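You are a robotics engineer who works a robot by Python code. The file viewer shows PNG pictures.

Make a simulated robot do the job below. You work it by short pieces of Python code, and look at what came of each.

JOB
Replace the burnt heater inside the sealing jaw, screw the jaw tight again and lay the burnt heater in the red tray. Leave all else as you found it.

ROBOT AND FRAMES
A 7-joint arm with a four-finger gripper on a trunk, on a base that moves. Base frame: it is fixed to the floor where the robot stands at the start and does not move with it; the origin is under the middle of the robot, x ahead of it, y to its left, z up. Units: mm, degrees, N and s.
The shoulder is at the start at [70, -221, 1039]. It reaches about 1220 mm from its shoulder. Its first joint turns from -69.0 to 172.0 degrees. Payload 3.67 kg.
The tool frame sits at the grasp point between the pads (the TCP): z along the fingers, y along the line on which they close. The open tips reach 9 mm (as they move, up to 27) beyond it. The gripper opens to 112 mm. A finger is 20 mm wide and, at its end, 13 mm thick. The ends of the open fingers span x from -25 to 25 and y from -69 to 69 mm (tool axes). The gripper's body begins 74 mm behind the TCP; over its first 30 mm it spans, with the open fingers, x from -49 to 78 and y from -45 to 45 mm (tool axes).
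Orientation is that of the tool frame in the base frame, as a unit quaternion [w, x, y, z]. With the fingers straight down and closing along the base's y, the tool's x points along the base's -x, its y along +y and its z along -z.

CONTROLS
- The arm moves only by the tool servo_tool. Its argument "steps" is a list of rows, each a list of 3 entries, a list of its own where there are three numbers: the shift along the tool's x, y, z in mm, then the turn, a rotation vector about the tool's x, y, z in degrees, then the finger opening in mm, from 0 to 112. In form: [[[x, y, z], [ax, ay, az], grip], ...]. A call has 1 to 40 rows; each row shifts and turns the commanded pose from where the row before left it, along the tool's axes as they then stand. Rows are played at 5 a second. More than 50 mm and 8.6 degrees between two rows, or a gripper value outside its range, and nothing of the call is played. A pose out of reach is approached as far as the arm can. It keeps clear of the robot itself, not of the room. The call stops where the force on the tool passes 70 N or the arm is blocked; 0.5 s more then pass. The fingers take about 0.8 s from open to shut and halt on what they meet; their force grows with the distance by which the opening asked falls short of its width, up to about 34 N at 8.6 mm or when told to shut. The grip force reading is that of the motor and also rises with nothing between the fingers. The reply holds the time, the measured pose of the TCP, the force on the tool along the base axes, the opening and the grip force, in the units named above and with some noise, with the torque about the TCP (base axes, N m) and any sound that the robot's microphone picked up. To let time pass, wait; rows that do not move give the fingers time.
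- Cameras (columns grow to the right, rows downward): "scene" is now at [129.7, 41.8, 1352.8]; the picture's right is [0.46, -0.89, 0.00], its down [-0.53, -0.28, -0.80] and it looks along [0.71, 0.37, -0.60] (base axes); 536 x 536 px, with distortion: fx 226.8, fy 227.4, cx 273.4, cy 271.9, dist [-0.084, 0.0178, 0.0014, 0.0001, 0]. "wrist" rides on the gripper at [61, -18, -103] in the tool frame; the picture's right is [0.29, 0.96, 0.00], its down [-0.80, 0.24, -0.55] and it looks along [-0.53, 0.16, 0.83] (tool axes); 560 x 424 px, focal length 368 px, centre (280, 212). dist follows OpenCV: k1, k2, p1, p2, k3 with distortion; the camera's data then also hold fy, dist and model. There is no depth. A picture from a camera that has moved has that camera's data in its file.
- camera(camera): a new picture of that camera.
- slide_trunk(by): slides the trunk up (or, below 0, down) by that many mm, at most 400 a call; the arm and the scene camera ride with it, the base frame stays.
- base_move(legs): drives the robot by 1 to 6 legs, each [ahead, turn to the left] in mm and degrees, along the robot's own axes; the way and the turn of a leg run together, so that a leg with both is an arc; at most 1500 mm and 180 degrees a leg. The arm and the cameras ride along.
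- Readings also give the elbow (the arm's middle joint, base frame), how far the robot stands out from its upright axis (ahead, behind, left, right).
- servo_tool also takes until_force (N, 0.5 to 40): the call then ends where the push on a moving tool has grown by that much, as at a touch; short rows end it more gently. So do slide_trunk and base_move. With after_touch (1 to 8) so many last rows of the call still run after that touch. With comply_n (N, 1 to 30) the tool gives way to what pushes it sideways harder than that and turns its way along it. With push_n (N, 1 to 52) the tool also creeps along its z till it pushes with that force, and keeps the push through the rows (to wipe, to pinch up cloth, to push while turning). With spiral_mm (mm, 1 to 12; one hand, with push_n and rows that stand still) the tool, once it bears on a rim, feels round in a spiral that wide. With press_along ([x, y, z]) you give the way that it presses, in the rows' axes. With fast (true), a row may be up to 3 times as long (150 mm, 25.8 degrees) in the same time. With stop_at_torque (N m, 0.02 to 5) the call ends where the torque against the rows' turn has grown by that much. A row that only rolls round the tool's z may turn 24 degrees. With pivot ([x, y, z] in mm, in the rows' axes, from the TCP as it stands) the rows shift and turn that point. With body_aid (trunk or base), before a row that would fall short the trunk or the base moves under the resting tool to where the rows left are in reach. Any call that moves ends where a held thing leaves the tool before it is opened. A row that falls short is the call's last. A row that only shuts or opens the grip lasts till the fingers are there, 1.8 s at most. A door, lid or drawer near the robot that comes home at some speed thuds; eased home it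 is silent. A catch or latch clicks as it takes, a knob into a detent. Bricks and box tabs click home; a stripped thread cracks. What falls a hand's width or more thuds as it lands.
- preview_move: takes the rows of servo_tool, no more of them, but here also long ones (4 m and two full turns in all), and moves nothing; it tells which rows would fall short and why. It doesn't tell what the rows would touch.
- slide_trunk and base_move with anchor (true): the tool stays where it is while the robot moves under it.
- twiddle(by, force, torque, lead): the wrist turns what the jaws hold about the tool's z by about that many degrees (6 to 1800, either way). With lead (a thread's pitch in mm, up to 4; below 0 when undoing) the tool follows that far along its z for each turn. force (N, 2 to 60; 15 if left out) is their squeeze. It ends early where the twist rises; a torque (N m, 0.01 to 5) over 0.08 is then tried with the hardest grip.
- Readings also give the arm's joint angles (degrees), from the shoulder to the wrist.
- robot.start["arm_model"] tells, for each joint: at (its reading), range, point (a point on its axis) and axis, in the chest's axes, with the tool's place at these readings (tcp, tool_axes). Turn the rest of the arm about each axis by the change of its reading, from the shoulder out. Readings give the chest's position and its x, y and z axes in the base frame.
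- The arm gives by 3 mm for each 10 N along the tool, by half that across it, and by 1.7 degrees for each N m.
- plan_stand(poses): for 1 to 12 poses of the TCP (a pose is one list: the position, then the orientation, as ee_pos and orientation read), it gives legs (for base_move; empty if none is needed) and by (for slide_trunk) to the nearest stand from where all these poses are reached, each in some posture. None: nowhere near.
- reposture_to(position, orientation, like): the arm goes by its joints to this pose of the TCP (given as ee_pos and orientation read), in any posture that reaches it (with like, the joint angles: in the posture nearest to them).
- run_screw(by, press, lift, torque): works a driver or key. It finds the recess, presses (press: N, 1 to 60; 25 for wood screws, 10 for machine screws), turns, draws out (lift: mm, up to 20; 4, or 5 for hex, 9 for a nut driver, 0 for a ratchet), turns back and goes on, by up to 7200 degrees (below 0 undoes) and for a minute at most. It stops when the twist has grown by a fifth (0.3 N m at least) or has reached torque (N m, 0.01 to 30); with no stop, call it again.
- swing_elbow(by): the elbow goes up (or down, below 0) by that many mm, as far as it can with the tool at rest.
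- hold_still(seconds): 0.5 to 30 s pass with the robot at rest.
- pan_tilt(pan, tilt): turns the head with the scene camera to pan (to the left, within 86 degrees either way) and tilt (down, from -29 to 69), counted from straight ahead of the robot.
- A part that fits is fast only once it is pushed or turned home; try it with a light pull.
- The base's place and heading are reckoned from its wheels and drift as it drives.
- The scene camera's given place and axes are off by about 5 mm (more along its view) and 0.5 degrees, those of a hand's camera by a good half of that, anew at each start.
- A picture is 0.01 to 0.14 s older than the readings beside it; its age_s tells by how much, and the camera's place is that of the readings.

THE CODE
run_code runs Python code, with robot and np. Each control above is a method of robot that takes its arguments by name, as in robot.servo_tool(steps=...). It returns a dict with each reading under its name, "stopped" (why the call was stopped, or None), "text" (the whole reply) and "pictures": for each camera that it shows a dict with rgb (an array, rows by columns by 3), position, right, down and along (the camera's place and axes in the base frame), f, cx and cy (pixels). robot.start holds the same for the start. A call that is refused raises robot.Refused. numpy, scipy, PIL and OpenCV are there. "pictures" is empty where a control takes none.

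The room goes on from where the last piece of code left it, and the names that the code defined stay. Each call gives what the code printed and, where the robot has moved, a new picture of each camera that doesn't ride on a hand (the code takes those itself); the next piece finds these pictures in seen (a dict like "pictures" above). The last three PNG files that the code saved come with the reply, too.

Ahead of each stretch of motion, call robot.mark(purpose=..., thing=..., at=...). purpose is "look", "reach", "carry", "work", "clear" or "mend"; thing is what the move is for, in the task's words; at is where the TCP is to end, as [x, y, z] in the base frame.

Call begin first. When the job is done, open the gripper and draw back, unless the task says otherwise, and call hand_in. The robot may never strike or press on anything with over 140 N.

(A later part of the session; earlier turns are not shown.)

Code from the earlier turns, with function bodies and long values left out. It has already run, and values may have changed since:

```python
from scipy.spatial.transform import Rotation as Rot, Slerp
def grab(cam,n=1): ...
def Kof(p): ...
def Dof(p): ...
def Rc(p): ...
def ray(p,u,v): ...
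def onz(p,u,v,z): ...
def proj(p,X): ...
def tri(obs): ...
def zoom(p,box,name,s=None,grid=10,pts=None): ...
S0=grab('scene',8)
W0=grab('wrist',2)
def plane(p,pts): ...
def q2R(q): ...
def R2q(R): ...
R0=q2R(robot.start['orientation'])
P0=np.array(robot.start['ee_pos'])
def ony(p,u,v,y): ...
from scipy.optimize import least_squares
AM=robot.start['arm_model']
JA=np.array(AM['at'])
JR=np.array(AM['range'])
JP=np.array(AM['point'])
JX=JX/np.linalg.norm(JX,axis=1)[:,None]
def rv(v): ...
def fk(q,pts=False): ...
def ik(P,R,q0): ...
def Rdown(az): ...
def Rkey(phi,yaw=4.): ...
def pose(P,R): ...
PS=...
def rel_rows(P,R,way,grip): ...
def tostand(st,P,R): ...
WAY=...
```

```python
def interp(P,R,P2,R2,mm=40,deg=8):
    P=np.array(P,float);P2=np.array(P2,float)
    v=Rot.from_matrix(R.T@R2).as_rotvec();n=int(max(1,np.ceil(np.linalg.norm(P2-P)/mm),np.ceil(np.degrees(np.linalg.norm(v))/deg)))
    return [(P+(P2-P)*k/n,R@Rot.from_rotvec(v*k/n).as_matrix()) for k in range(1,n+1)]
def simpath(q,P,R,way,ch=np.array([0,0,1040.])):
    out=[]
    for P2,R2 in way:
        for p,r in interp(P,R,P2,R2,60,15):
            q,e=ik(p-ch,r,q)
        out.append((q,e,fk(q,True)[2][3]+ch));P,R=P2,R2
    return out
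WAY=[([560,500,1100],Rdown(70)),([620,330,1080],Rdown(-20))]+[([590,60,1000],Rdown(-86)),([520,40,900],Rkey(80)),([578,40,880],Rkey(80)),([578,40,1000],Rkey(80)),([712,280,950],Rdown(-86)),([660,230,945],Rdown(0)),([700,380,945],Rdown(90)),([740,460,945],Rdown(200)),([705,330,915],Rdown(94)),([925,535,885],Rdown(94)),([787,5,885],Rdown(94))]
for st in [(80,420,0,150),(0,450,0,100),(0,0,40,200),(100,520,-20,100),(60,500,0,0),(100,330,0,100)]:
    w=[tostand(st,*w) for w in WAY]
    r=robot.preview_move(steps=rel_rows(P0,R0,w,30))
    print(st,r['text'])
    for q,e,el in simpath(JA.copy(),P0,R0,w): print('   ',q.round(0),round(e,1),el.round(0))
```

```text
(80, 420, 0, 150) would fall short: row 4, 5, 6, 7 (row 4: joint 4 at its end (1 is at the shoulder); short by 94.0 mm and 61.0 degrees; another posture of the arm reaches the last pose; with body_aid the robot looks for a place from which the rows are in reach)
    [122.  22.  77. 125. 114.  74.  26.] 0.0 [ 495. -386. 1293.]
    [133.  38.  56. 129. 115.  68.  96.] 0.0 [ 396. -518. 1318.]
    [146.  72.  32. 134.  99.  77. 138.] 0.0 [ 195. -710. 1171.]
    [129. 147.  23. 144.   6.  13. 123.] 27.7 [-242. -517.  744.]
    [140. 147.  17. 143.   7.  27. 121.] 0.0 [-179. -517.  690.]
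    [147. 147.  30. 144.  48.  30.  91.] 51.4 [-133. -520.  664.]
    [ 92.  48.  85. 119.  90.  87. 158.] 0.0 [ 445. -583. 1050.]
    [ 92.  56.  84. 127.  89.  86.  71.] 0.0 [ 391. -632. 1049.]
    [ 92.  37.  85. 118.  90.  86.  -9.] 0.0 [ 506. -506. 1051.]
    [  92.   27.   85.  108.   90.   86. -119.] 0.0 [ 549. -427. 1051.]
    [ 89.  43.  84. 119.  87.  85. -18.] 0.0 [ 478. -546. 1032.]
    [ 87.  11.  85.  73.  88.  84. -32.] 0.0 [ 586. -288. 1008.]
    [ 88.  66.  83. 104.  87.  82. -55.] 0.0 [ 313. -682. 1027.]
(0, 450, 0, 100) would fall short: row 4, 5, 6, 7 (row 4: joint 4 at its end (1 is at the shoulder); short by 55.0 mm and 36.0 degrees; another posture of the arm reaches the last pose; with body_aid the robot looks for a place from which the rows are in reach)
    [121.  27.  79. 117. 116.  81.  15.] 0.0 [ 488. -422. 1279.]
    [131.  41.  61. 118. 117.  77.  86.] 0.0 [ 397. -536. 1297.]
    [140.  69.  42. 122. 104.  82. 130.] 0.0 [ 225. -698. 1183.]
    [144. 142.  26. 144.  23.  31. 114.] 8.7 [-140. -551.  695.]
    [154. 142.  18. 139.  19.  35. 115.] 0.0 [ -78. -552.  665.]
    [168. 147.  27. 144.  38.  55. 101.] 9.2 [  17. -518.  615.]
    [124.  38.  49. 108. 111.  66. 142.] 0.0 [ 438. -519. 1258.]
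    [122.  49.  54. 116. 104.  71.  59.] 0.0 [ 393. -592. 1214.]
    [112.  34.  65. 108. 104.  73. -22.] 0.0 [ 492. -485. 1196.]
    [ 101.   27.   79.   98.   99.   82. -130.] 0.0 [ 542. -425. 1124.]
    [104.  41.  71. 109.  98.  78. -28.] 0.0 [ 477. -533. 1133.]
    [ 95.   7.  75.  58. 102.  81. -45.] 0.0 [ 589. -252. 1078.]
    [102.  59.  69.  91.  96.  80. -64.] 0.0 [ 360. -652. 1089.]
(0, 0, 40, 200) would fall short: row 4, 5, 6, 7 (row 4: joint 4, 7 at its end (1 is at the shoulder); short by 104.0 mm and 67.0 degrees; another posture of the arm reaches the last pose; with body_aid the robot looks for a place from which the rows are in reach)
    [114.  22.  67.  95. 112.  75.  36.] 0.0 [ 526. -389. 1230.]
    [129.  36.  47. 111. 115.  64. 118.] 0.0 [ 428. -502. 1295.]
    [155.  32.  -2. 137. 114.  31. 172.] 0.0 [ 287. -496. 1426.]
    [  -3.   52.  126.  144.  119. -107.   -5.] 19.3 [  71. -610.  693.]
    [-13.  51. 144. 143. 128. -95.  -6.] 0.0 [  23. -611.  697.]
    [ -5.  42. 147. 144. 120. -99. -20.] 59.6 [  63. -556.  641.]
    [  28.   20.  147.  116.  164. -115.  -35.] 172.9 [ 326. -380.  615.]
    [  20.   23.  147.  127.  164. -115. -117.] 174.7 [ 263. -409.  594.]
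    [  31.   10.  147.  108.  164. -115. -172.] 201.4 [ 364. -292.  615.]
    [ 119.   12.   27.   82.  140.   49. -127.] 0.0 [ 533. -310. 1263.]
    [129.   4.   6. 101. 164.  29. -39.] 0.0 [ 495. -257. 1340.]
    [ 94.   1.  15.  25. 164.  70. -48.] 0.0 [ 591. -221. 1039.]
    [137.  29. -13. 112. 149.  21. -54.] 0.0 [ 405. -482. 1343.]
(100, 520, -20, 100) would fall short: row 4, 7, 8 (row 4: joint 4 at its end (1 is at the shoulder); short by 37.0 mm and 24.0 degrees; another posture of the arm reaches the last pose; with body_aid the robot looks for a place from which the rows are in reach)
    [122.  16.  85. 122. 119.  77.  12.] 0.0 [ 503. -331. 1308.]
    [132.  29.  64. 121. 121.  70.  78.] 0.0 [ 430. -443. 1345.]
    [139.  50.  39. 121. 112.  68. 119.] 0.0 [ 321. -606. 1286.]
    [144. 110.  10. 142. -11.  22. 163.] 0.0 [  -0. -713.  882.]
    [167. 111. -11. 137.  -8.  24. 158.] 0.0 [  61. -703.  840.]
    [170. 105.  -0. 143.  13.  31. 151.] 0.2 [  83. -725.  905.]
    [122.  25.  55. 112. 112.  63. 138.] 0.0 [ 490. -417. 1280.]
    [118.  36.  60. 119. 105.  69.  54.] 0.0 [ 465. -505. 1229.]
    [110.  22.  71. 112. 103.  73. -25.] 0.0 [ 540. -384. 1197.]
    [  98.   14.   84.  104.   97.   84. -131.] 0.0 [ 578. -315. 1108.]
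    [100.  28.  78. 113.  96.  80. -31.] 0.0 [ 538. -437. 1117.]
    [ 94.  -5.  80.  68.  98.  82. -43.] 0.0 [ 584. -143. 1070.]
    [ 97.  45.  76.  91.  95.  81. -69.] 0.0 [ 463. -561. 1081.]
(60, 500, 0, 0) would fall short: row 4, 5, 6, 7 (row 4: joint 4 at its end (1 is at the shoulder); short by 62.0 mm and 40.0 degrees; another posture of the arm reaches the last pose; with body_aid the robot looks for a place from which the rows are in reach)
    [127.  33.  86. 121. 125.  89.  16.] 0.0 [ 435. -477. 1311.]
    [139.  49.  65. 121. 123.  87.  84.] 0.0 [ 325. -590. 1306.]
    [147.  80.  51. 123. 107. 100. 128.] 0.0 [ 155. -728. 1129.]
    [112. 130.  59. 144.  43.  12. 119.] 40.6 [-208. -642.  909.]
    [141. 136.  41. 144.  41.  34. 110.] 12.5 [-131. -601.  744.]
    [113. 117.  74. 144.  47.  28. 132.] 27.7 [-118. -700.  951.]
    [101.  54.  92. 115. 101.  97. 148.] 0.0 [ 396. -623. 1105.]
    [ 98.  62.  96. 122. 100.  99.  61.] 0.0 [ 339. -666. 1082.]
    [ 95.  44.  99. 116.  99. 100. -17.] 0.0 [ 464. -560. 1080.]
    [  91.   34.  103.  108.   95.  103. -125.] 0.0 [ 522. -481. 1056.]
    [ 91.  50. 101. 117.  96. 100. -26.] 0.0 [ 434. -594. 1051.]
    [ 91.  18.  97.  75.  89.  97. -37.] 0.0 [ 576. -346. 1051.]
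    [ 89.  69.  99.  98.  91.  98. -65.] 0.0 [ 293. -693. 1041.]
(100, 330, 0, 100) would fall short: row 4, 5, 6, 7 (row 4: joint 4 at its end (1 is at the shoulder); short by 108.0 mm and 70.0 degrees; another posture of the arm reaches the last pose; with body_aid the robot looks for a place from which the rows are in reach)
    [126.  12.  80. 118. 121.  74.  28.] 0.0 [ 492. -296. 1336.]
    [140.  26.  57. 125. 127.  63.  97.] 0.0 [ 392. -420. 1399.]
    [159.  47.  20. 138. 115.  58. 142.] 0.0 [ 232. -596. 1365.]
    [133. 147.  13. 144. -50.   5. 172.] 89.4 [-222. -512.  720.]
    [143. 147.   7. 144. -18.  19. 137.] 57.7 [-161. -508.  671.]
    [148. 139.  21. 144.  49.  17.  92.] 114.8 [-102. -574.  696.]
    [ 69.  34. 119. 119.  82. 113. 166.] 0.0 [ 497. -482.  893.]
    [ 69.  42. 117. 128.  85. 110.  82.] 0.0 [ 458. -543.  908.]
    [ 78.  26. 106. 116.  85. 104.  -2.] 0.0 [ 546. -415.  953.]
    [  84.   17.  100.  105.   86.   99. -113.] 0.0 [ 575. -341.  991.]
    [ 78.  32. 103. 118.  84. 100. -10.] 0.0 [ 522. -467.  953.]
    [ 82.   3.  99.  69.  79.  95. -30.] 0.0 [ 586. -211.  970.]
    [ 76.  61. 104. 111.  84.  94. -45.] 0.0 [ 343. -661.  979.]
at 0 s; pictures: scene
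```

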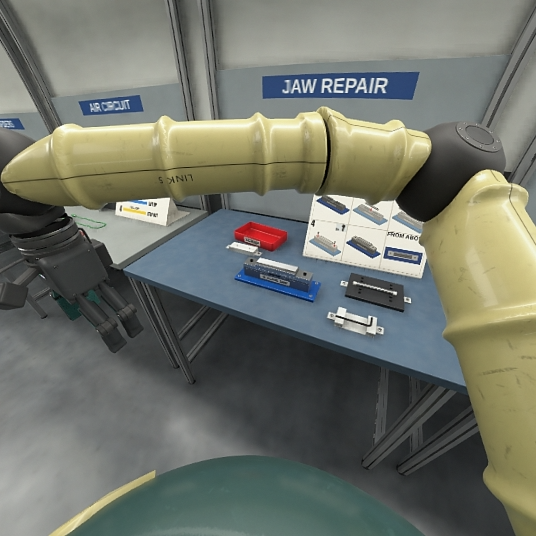

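```python
WAY=[([560,600,1100],Rdown(70)),([620,330,1060],Rdown(-40))]+[([590,60,1000],Rdown(-86)),([510,36,900],Rkey(82)),([578,40,880],Rkey(82)),([578,40,940],Rkey(82)),([712,280,950],Rdown(-86)),([660,230,945],Rdown(0)),([700,380,945],Rdown(90)),([740,430,945],Rdown(160)),([705,330,915],Rdown(94)),([925,535,885],Rdown(94)),([787,5,885],Rdown(94))]
for st in [(0,600,0,100),(60,650,0,100),(0,520,0,250),(-60,500,0,100),(60,600,-20,100),(-50,560,30,100),(0,600,0,0)]:
    w=[tostand(st,*w) for w in WAY]
    r=robot.preview_move(steps=rel_rows(P0,R0,w,30))
    print(st,r['text'])
    for q,e,el in simpath(JA.copy(),P0,R0,w): print('   ',q.round(0),round(e,1),el.round(0))
```

```text
(0, 600, 0, 100) every row is in reach
    [120.  33.  79. 120. 115.  83.  13.] 0.0 [ 469. -471. 1264.]
    [130.  57.  59. 119. 110.  84.  95.] 0.0 [ 318. -642. 1222.]
    [134.  83.  52. 113.  97.  94. 114.] 0.0 [ 151. -734. 1088.]
    [125. 133.  44. 133.  37.  12. 114.] 0.0 [-188. -621.  827.]
    [137. 129.  33. 127.  29.  15. 120.] 0.0 [-118. -639.  791.]
    [135. 126.  40. 130.  33.  19. 122.] 0.0 [-112. -657.  820.]
    [123.  53.  50. 108. 105.  73. 131.] 0.0 [ 361. -622. 1203.]
    [123.  63.  52. 114. 100.  78.  44.] 0.0 [ 299. -674. 1163.]
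    [115.  48.  61. 111. 102.  75. -34.] 0.0 [ 412. -589. 1179.]
    [ 109.   43.   68.  104.  102.   78. -102.] 0.0 [ 458. -549. 1160.]
    [112.  53.  61. 110.  99.  76. -42.] 0.0 [ 391. -617. 1151.]
    [100.  20.  67.  68. 106.  76. -50.] 0.0 [ 565. -367. 1113.]
    [107.  64.  61.  81. 100.  78. -80.] 0.0 [ 321. -674. 1100.]
(60, 650, 0, 100) every row is in reach
    [122.  40.  80. 129. 116.  84.  16.] 0.0 [ 433. -525. 1257.]
    [130.  68.  62. 126. 107.  90.  95.] 0.0 [ 253. -691. 1173.]
    [132.  93.  60. 116.  93. 101. 109.] 0.0 [  83. -742. 1027.]
    [105. 132.  55. 131.  64.  -3.  93.] 0.0 [-239. -628.  934.]
    [102. 119.  53. 126. 109. -13.  52.] 0.0 [-150. -689.  972.]
    [ 92. 119.  66. 129. 120. -12.  46.] 0.0 [-154. -691. 1018.]
    [ 58.  62. 134. 115.  82. 109. 132.] 0.0 [ 307. -670.  919.]
    [ 55.  73. 134. 120.  86. 104.  43.] 0.0 [ 232. -710.  957.]
    [ 63.  56. 127. 119.  83. 109. -33.] 0.0 [ 363. -634.  915.]
    [  67.   49.  122.  113.   82.  109. -101.] 0.0 [ 414. -593.  918.]
    [ 60.  60. 126. 117.  81. 105. -43.] 0.0 [ 325. -659.  918.]
    [ 71.  28. 117.  82.  70. 104. -47.] 0.0 [ 523. -436.  898.]
    [ 59.  71. 127.  86.  80.  97. -83.] 0.0 [ 252. -703.  958.]
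(0, 520, 0, 250) every row is in reach
    [113.  21.  70. 118. 104.  70.  21.] 0.0 [ 533. -376. 1223.]
    [121.  47.  51. 122. 101.  67. 106.] 0.0 [ 405. -580. 1215.]
    [127.  75.  39. 118.  91.  73. 125.] 0.0 [ 209. -719. 1110.]
    [135. 140.  20. 128. -19.   8. 152.] 0.0 [-181. -568.  742.]
    [145. 136.  12. 122. -23.  11. 156.] 0.0 [-110. -588.  716.]
    [142. 130.  16. 127. -18.  16. 158.] 0.0 [-103. -625.  759.]
    [170. 135.   0. 133.  46.  67. 117.] 213.8 [  43. -592.  674.]
    [170. 118.  -0. 132.  60.  67.  37.] 164.4 [  63. -679.  790.]
    [170. 147.  -7. 136.  33.  68. -59.] 233.3 [  30. -501.  602.]
    [ 170.  147.  -11.  135.   30.   60. -127.] 273.2 [  29. -499.  601.]
    [170. 147.  -4. 133.  33.  71. -67.] 213.9 [  30. -502.  603.]
    [170. 147. -17. 126.  25.  38. -61.] 425.9 [  28. -496.  599.]
    [170. 109.  -0. 111.  66.  54. -73.] 179.2 [  76. -713.  865.]
(-60, 500, 0, 100) every row is in reach
    [119.  20.  78. 106. 116.  82.  11.] 0.0 [ 513. -367. 1273.]
    [130.  42.  55. 111. 116.  76.  97.] 0.0 [ 396. -545. 1286.]
    [138.  66.  40. 111. 105.  80. 122.] 0.0 [ 244. -688. 1193.]
    [138. 124.  27. 137.  -1.  25. 150.] 0.0 [ -95. -660.  811.]
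    [151. 119.  13. 130.  -9.  27. 159.] 0.0 [ -16. -682.  812.]
    [148. 113.  20. 133.  -2.  30. 159.] 0.0 [  -4. -704.  857.]
    [123.  38.  46.  99. 114.  66. 132.] 0.0 [ 441. -518. 1254.]
    [121.  49.  51. 107. 106.  71.  49.] 0.0 [ 393. -593. 1210.]
    [112.  35.  63. 100. 106.  74. -32.] 0.0 [ 487. -496. 1191.]
    [ 106.   30.   71.   92.  103.   79. -102.] 0.0 [ 523. -454. 1154.]
    [109.  40.  64. 100. 102.  74. -39.] 0.0 [ 472. -531. 1161.]
    [ 96.   5.  69.  45. 109.  80. -56.] 0.0 [ 590. -230. 1080.]
    [105.  54.  63.  78. 102.  77. -74.] 0.0 [ 394. -624. 1108.]
(60, 600, -20, 100) every row is in reach
    [121.  13.  84. 117. 118.  78.   9.] 0.0 [ 513. -302. 1303.]
    [132.  33.  57. 117. 119.  70.  89.] 0.0 [ 421. -476. 1329.]
    [136.  52.  39. 111. 112.  71. 109.] 0.0 [ 326. -616. 1265.]
    [148. 113.  14. 132.   7.  12. 146.] 0.0 [  -1. -705.  859.]
    [170. 116.  -6. 127.  16.  15. 134.] 0.0 [  65. -686.  804.]
    [170. 114.   0. 130.  26.  19. 129.] 4.0 [  69. -696.  825.]
    [122.  29.  52. 105. 114.  64. 127.] 0.0 [ 482. -446. 1268.]
    [118.  40.  58. 111. 106.  70.  43.] 0.0 [ 450. -531. 1219.]
    [110.  27.  69. 108. 104.  74. -35.] 0.0 [ 524. -427. 1193.]
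    [ 104.   21.   76.  101.  101.   79. -103.] 0.0 [ 554. -379. 1153.]
    [107.  31.  69. 107. 101.  74. -43.] 0.0 [ 517. -461. 1160.]
    [ 97.  -2.  74.  63. 103.  79. -51.] 0.0 [ 586. -169. 1090.]
    [100.  42.  70.  78. 100.  78. -80.] 0.0 [ 476. -544. 1098.]
(-50, 560, 30, 100) would fall short: row 4, 5, 6 (row 4: joint 2, 7 at its end (1 is at the shoulder); short by 39.0 mm and 24.0 degrees; another posture of the arm reaches the last pose; with body_aid the robot looks for a place from which the rows are in reach)
    [122.  64.  77. 127. 110.  95.  22.] 0.0 [ 293. -675. 1169.]
    [126.  96.  75. 126.  99. 109. 102.] 0.0 [  61. -742. 1022.]
    [120. 120.  84. 117.  86. 115. 112.] 0.0 [-129. -689.  921.]
    [ 86. 147.  67. 134.  -5.  15. 172.] 68.4 [-348. -533. 1055.]
    [100. 147.  62. 129. -11.  12. 172.] 26.5 [-340. -532.  952.]
    [ 95. 147.  69. 132.  -6.  13. 172.] 22.9 [-345. -533.  989.]
    [ 31. 101. 145. 114.  97.  83. 134.] 0.0 [  55. -736. 1123.]
    [ 38. 111. 132. 120. 101.  75.  44.] 0.0 [ -11. -716. 1183.]
    [ 42.  86. 143. 118.  90.  96. -30.] 0.0 [ 128. -739. 1019.]
    [ 47.  76. 142. 112.  85. 103. -99.] 0.0 [ 200. -720.  959.]
    [ 39.  93. 138. 117.  91.  87. -40.] 0.0 [  87. -742. 1062.]
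    [ 61.  53. 132.  80.  70. 104. -46.] 0.0 [ 375. -620.  901.]
    [ 40. 105. 122.  87. 103.  73. -81.] 0.0 [  15. -731. 1136.]
(0, 600, 0, 0) every row is in reach
    [125.  32.  84. 114. 122.  90.  10.] 0.0 [ 450. -468. 1298.]
    [136.  56.  62. 115. 117.  91.  93.] 0.0 [ 304. -632. 1259.]
    [142.  80.  54. 110. 103. 101. 114.] 0.0 [ 159. -729. 1119.]
    [129. 133.  55. 137.  55.  24. 104.] 0.0 [-174. -624.  817.]
    [141. 129.  43. 132.  46.  26. 109.] 0.0 [-101. -644.  786.]
    [141. 125.  49. 134.  50.  31. 111.] 0.0 [ -85. -661.  807.]
    [128.  54.  55. 106. 110.  82. 130.] 0.0 [ 343. -625. 1225.]
    [126.  64.  60. 112. 105.  88.  44.] 0.0 [ 288. -675. 1177.]
    [117.  49.  69. 109. 107.  85. -35.] 0.0 [ 399. -594. 1196.]
    [ 111.   43.   76.  102.  105.   87. -103.] 0.0 [ 448. -553. 1179.]
    [115.  54.  69. 109. 104.  85. -43.] 0.0 [ 378. -622. 1169.]
    [104.  21.  72.  68. 107.  84. -50.] 0.0 [ 557. -372. 1150.]
    [111.  64.  67.  80. 100.  88. -80.] 0.0 [ 313. -676. 1119.]
at 0 s; pictures: scene
```

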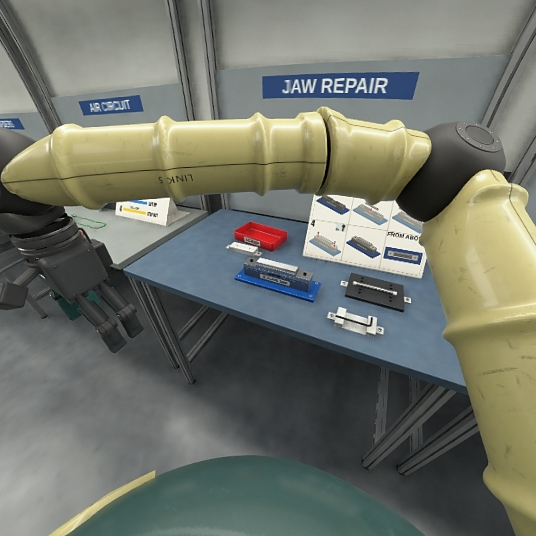

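```python
robot.mark(purpose='look',thing='the floor on the way to the sealing jaw',at=[206,389,1084])
r=robot.pan_tilt(pan=86,tilt=42)
print(r['text'])
```

```text
t: 1.7
ee_pos: [206.3, 389.4, 1084.4]
orientation: [0.0, 0.001, 1.0, 0.0]
wrist_force: [0.0, 0.9, 0.1]
moment: [0.01, -0.03, 0.0]
width: 112.0
grip_force: 0.1
joint angles: [120.3, -20.2, 108.4, 103.0, 119.0, 89.9, -52.1]
elbow: [476.7, -8.5, 1290.2]
trunk travel left (down, up): [-487.0, 353.0]
robot x, y, heading: [-1.3, 3.2, -0.3]
stands out: [572.0, 280.0, 468.0, 308.0]
chest position: [-0.4, -0.7, 1040.0]
chest axes: [[1.0, 0.0, -0.0001], [0.0, 1.0, -0.0001], [0.0001, 0.0001, 1.0]]
head pan, tilt: [85.9, 41.9]
at 2 s; pictures: scene
```

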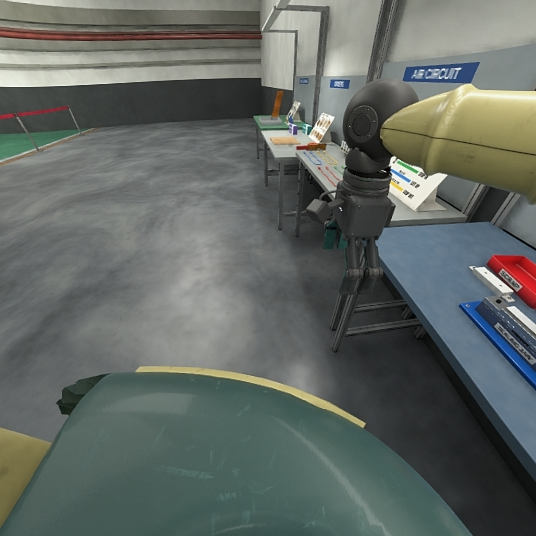

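```python
robot.mark(purpose='reach',thing='hex key for the sealing jaw',at=[377,885,1184])
r=robot.base_move(legs=[[0,85],[590,0],[0,-105]])
print(r['text'])
r=robot.slide_trunk(by=100)
r=robot.pan_tilt(pan=-10,tilt=42)
print(r['text'])
S1=grab('scene',6)
```

```text
t: 13.1
ee_pos: [376.5, 894.2, 1084.5]
orientation: [0.0, 0.164, 0.986, 0.0]
wrist_force: [0.2, -0.2, 0.1]
moment: [-0.01, 0.02, 0.01]
width: 112.0
grip_force: 0.0
joint angles: [120.3, -20.3, 108.4, 102.9, 119.0, 89.9, -52.1]
elbow: [503.6, 431.3, 1290.3]
trunk travel left (down, up): [-487.0, 353.0]
robot x, y, heading: [59.2, 590.8, -18.7]
stands out: [572.0, 280.0, 469.0, 307.0]
chest position: [55.4, 592.2, 1039.0]
chest axes: [[0.9461, -0.3238, 0.0], [0.3238, 0.9461, -0.0003], [0.0001, 0.0003, 1.0]]
head pan, tilt: [85.9, 41.9]
t: 17.0
ee_pos: [376.0, 894.8, 1185.2]
orientation: [0.0, 0.164, 0.986, 0.0]
wrist_force: [-0.2, 0.4, 0.0]
moment: [0.01, 0.0, 0.01]
width: 112.0
grip_force: 0.2
joint angles: [120.4, -20.3, 108.4, 102.9, 119.0, 89.9, -52.1]
elbow: [500.0, 430.3, 1390.4]
trunk travel left (down, up): [-587.0, 253.0]
robot x, y, heading: [59.2, 590.8, -18.6]
stands out: [572.0, 280.0, 469.0, 308.0]
chest position: [56.0, 592.0, 1138.9]
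chest axes: [[0.9464, -0.3229, -0.0001], [0.3229, 0.9464, 0.0], [0.0001, 0.0, 1.0]]
head pan, tilt: [-10.0, 41.9]
at 17 s; pictures: scene
```

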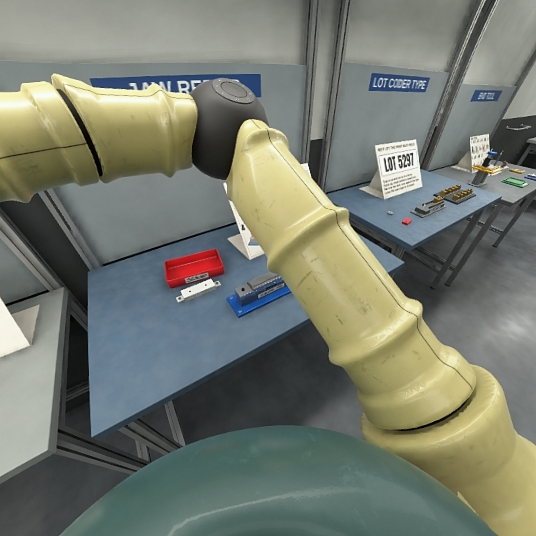

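```python
ST=r
W1=grab('wrist')
R1=q2R(r['orientation']);P1=np.array(r['ee_pos'])
print(R1.T@(W1['position']-P1)); print(np.round(R1.T@Rc(W1),4).tolist())
zoom(S1,(155,230,305,330),'a.png')
print({k:v for k,v in S1.items() if k!='rgb'})
```

```text
[  62.49  -20.   -102.8 ]
[[0.2875, -0.7971, -0.531], [0.9578, 0.2393, 0.1593], [0.0002, -0.5545, 0.8321]]
{'position': array([ 178.3,  533.3, 1445.3]), 'right': array([-0.48, -0.88,  0.  ]), 'down': array([-0.59,  0.32, -0.74]), 'along': array([ 0.65, -0.36, -0.67]), 'f': 226.8, 'cx': 273.4, 'cy': 271.9, 'fy': 227.4, 'dist': array([-0.08,  0.02,  0.  ,  0.  ,  0.  ]), 'model': 'radial', 'age_s': 0.053, 'r': {'stopped': None, 'text': 'taken', 'taken': ''}}
at 17 s; pictures: a.png
```

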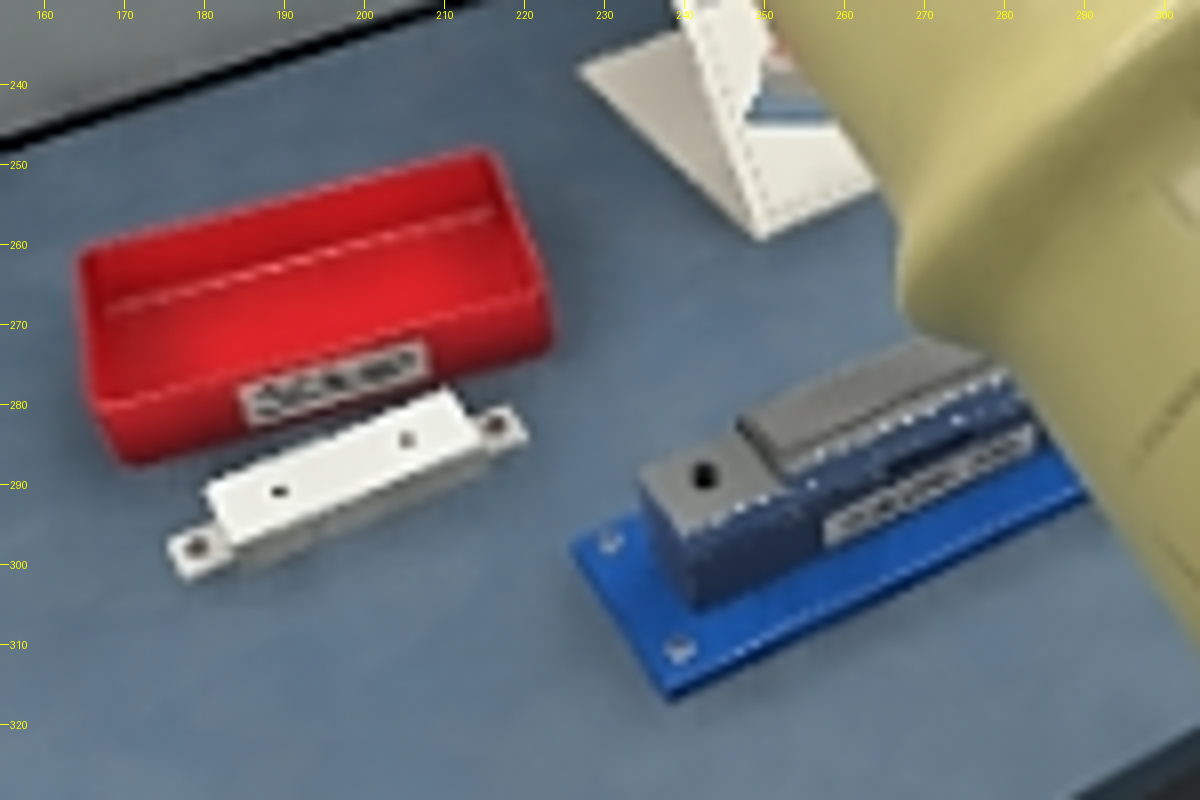

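```python
for n,a,b in [('s1',(251,260),(242.5,289)),('h1',(236.8,245),(189.3,290.8)),('h2',(249,247.8),(205.3,284.5)),('bolt',(238.7,275.5),(239.4,310.8)),('card',(302.3,255.3),(249.6,259.5)),('blockbolt',(258.2,252.8),(216.5,282.7)),('corner',(123,269.5),(91.5,435.5))]:
    print(n,*tri([(S0,*a),(S1,*b)]))
```

```text
s1 [636.35 386.84 946.79] [array([ 0.6, -1. ]), array([0.2, 1.3])]
h1 [755.46 531.67 901.87] [array([ 0.4, -0.8]), array([0.2, 1.1])]
h2 [758.19 476.19 902.53] [array([ 0.4, -0.8]), array([0.1, 1. ])]
bolt [602.35 416.37 896.87] [array([ 0.7, -1.1]), array([0.3, 1.4])]
card [827.56 281.63 886.29] [array([ 0.4, -0.7]), array([0.1, 0.8])]
blockbolt [762.12 437.56 889.  ] [array([ 0.4, -0.8]), array([0.1, 1. ])]
corner [451.1  829.95 879.99] [array([ 1.1, -1.1]), array([0.1, 2.8])]
at 17 s; pictures: none, as the robot has not moved
```

```python
from scipy.interpolate import CubicSpline, PchipInterpolator
from scipy.spatial.transform import RotationSpline
LOG=[]
def upd(r):
    global ST
    ST=r; LOG.append({k:v for k,v in r.items() if k!='pictures'}); return r
def cur(): return np.array(ST['ee_pos'],float),q2R(ST['orientation'])
def show(r=None):
    r=r or ST
    P=np.array(r['ee_pos']);R=q2R(r['orientation'])
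    print('t',r['t'],'stop',r['stopped'],'P',P,'az %.1f'%np.degrees(np.arctan2(R[1,0],R[0,0])),'z',np.round(R[:,2],3).tolist(),'F',r['wrist_force'],'M',r['moment'],'w',r['width'],r['grip_force'],'q',r['joint angles'],'elb',r['elbow'])
def smooth(P,R,way,mm=45,deg=8.0,ease=True):
    Ps=[np.array(P,float)]+[np.array(w[0],float) for w in way];Rs=Rot.from_matrix([R]+[w[1] for w in way])
    d=[max(np.linalg.norm(Ps[i+1]-Ps[i])/mm,np.degrees((Rs[i].inv()*Rs[i+1]).magnitude())/deg,1e-3) for i in range(len(way))]
    s=np.r_[0,np.cumsum(d)];fp=PchipInterpolator(s,np.array(Ps));fr=Slerp(s,Rs)
    u=np.linspace(0,s[-1],400);pp=fp(u);rr=fr(u)
    c=np.r_[0,np.cumsum(np.maximum(np.linalg.norm(np.diff(pp,axis=0),axis=1)/mm,np.degrees((rr[:-1].inv()*rr[1:]).magnitude())/deg)+1e-9)]
    n=1
    while True:
        wts=np.ones(n)
        if ease and n>=3: wts[0]=wts[-1]=.5
        if wts.sum()>=c[-1]: break
        n+=1
    t=np.clip(np.interp(np.cumsum(wts)/wts.sum()*c[-1],c,u),0,s[-1])
    return [(fp(x),fr(x).as_matrix()) for x in t]
GR=112.
def go(way,grip=None,mm=45,deg=8.0,start=None,check=True,quiet=False,**kw):
    global GR
    P,R=start or cur();path=smooth(P,R,way,mm,deg)
    if grip is not None: GR=float(grip)
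    rows=rel_rows(P,R,path,GR)
    for i in range(0,len(rows),40):
        if check:
            t=robot.preview_move(steps=rows[i:i+40])['text']
            if 'every row' not in t: print('PREVIEW',t); return None
        r=upd(robot.servo_tool(steps=rows[i:i+40],**kw))
        if r['stopped']: break
    if not quiet: show()
    return r
WP={}
def wpic(name,n=4,save=None):
    p=grab('wrist',n);p['st']=LOG[-1];WP[name]=p
    if save: zoom(p,(0,0,560,424),save,s=2,grid=20)
    return p
robot.mark(purpose='reach',thing='hex key',at=[650,390,1060])
go([([560,640,1150],Rdown(85)),([650,390,1060],Rdown(10))])
print(ST['text'],ST['pictures'].keys())
wpic('a',save='a.png');
```

```text
t 21.4 stop None P [ 650.5  388.3 1057.9] az 10.0 z [0.0, -0.002, -1.0] F [0.3, 0.5, -0.6] M [0.0, -0.03, 0.0] w 112.0 0.1 q [122.8, 28.8, 68.0, 112.5, 115.1, 75.7, 46.0] elb [362.3, 20.5, 1384.1]
t: 21.4
ee_pos: [650.5, 388.3, 1057.9]
orientation: [0.001, 0.996, 0.087, 0.0]
wrist_force: [0.3, 0.5, -0.6]
moment: [0.0, -0.03, 0.0]
width: 112.0
grip_force: 0.1
joint angles: [122.8, 28.8, 68.0, 112.5, 115.1, 75.7, 46.0]
elbow: [362.3, 20.5, 1384.1]
joints allow a turn about the tool's z of: [160.0, -220.0]
trunk travel left (down, up): [-587.0, 253.0]
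robot x, y, heading: [59.2, 590.8, -18.6]
stands out: [696.0, 280.0, 300.0, 529.0]
chest position: [55.8, 592.1, 1138.9]
chest axes: [[0.9465, -0.3228, 0.0], [0.3228, 0.9465, -0.0002], [0.0, 0.0002, 1.0]]
head pan, tilt: [-10.0, 41.9] dict_keys([])
at 21 s; pictures: scene, a.png
```

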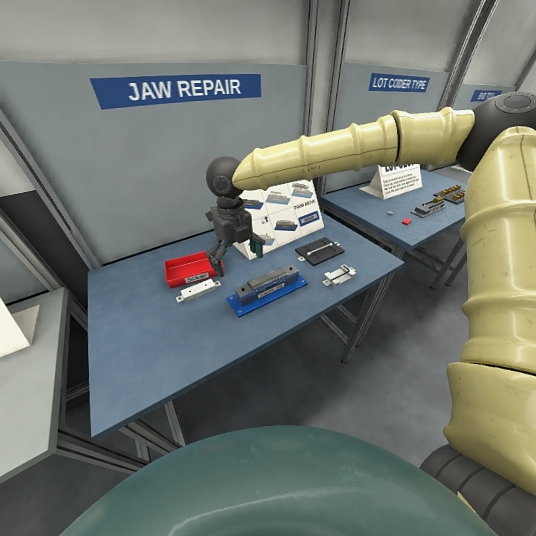

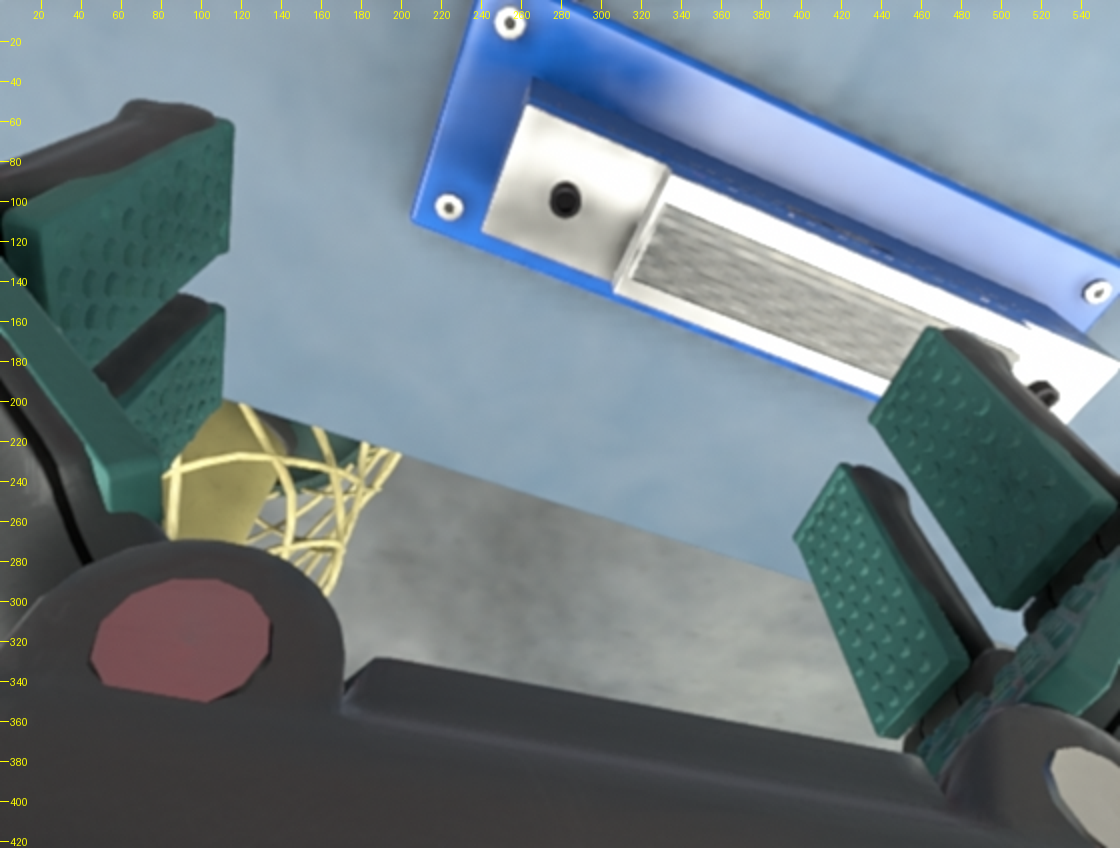

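```python
S2=grab('scene',8)
zoom(S2,(220,165,370,325),'a.png')
A=WP['a']
print(cur()[1].T@(A['position']-cur()[0]))
for n,a,b in [('s1',(281.7,99.5),(242.5,289)),('bolt',(223.7,102.5),(239.4,310.8)),('bolt2',(254.3,10.7),(230.7,297))]:
    print(n,*tri([(A,*a),(S1,*b)]))
def gam(p,g=0.5):
    q=dict(p);q['rgb']=(255*(p['rgb']/255.)**g).astype(np.uint8);return q
zoom(gam(A),(255,75,315,125),'b.png')
```

```text
[  60.14  -19.67 -103.45]
s1 [648.   385.2  939.84] [array([2.5, 1.9]), array([-0.6,  0.2])]
bolt [613.64 415.43 889.88] [array([2.2, 1.6]), array([-0.6,  0.2])]
bolt2 [678.26 419.53 892.13] [array([3. , 2.7]), array([-0.8,  0.2])]
at 21 s; pictures: a.png, b.png
```

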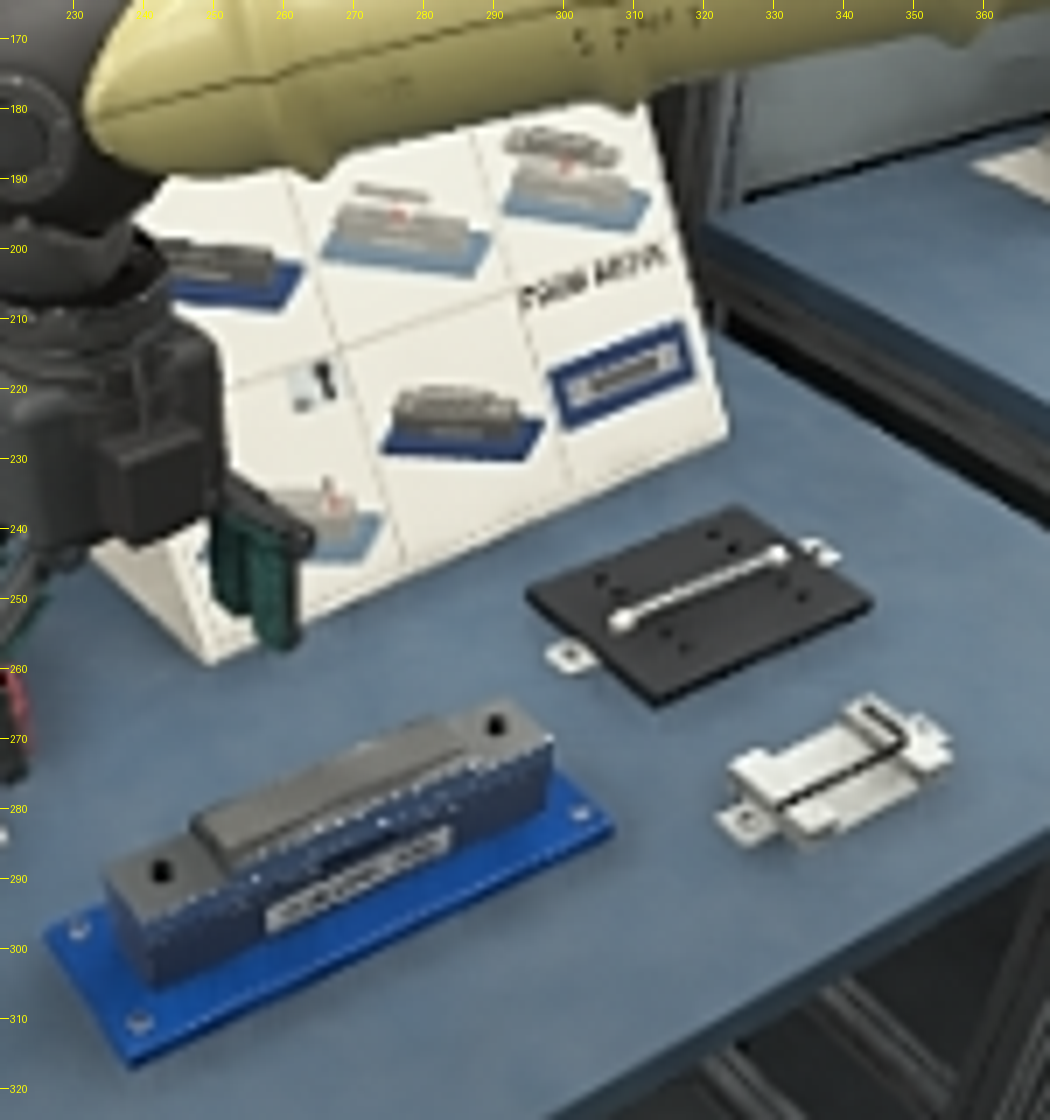

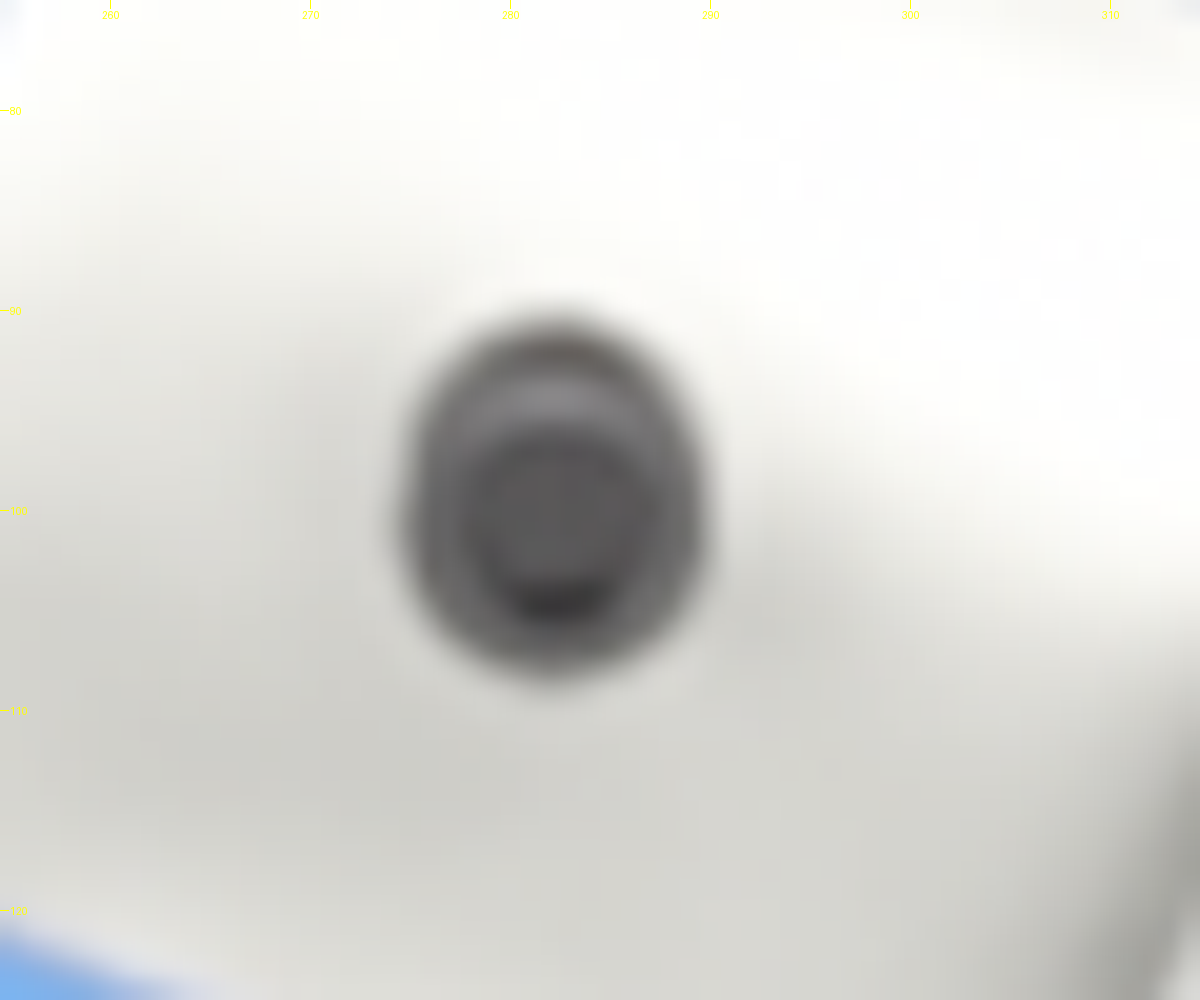

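```python
print(tri([(A,521,197),(S2,290.3,268.2)]))
print([onz(S2,u,v,908) for u,v in [(330.5,280),(348.5,270.5),(343.5,265.5)]])
robot.mark(purpose='reach',thing='hex key',at=[645,225,990])
go([([645,225,990],Rdown(-45))])
B=wpic('b',save='a.png')
print(cur()[1].T@(B['position']-cur()[0]))
```

```text
(array([662.31, 201.24, 936.53]), [array([1.1, 0.4]), array([-0.1,  0.2])])
[array([571.46,  93.3 , 908.  ]), array([578.31,   4.01, 908.  ]), array([608.3 ,   1.03, 908.  ])]
t 23.5 stop None P [645.7 224.9 989.8] az -44.8 z [-0.005, 0.004, -1.0] F [0.3, -0.4, -0.6] M [-0.03, -0.01, 0.02] w 112.0 0.0 q [125.2, 40.3, 53.7, 112.7, 111.1, 70.3, 86.0] elb [282.1, -52.0, 1364.6]
[  60.58  -16.9  -103.19]
at 23 s; pictures: scene, a.png
```

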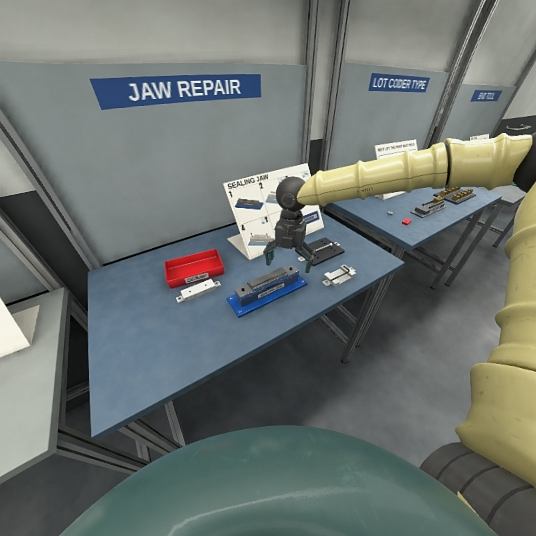

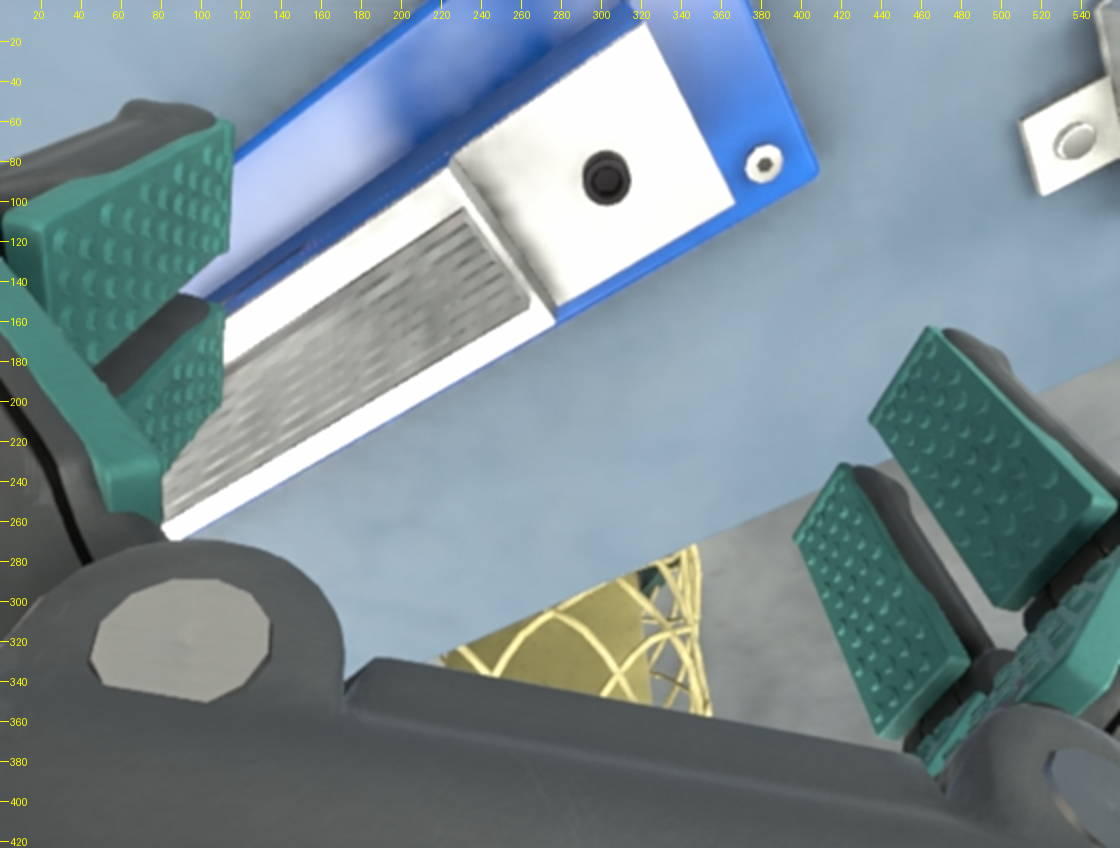

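```python
B=wpic('b',12)
zoom(gam(B),(280,68,326,110),'b.png')
print(tri([(A,521,197),(B,302.2,89.5),(S2,290.3,268.2)]))
S3=grab('scene',8);zoom(S3,(215,155,335,265),'c.png')
robot.mark(purpose='reach',thing='hex key',at=[560,45,965])
go([([600,130,985],Rdown(-70)),([560,45,965],Rkey(10))],grip=90)
C=wpic('c',8,save='a.png')
print(cur()[1].T@(C['position']-cur()[0]))
```

```text
(array([660.64, 204.47, 939.75]), [array([-1.6,  2.9]), array([ 2.2, -4.6]), array([-0.6,  0. ])])
t 25.9 stop None P [559.   45.1 966.2] az -86.1 z [0.18, 0.009, -0.984] F [0.5, -0.1, 0.8] M [0.02, 0.0, -0.02] w 89.9 0.1 q [134.5, 64.4, 42.1, 119.6, 98.0, 66.7, 114.6] elb [87.1, -139.2, 1290.4]
[  61.9   -17.63 -103.31]
at 26 s; pictures: scene, b.png, c.png, a.png
```

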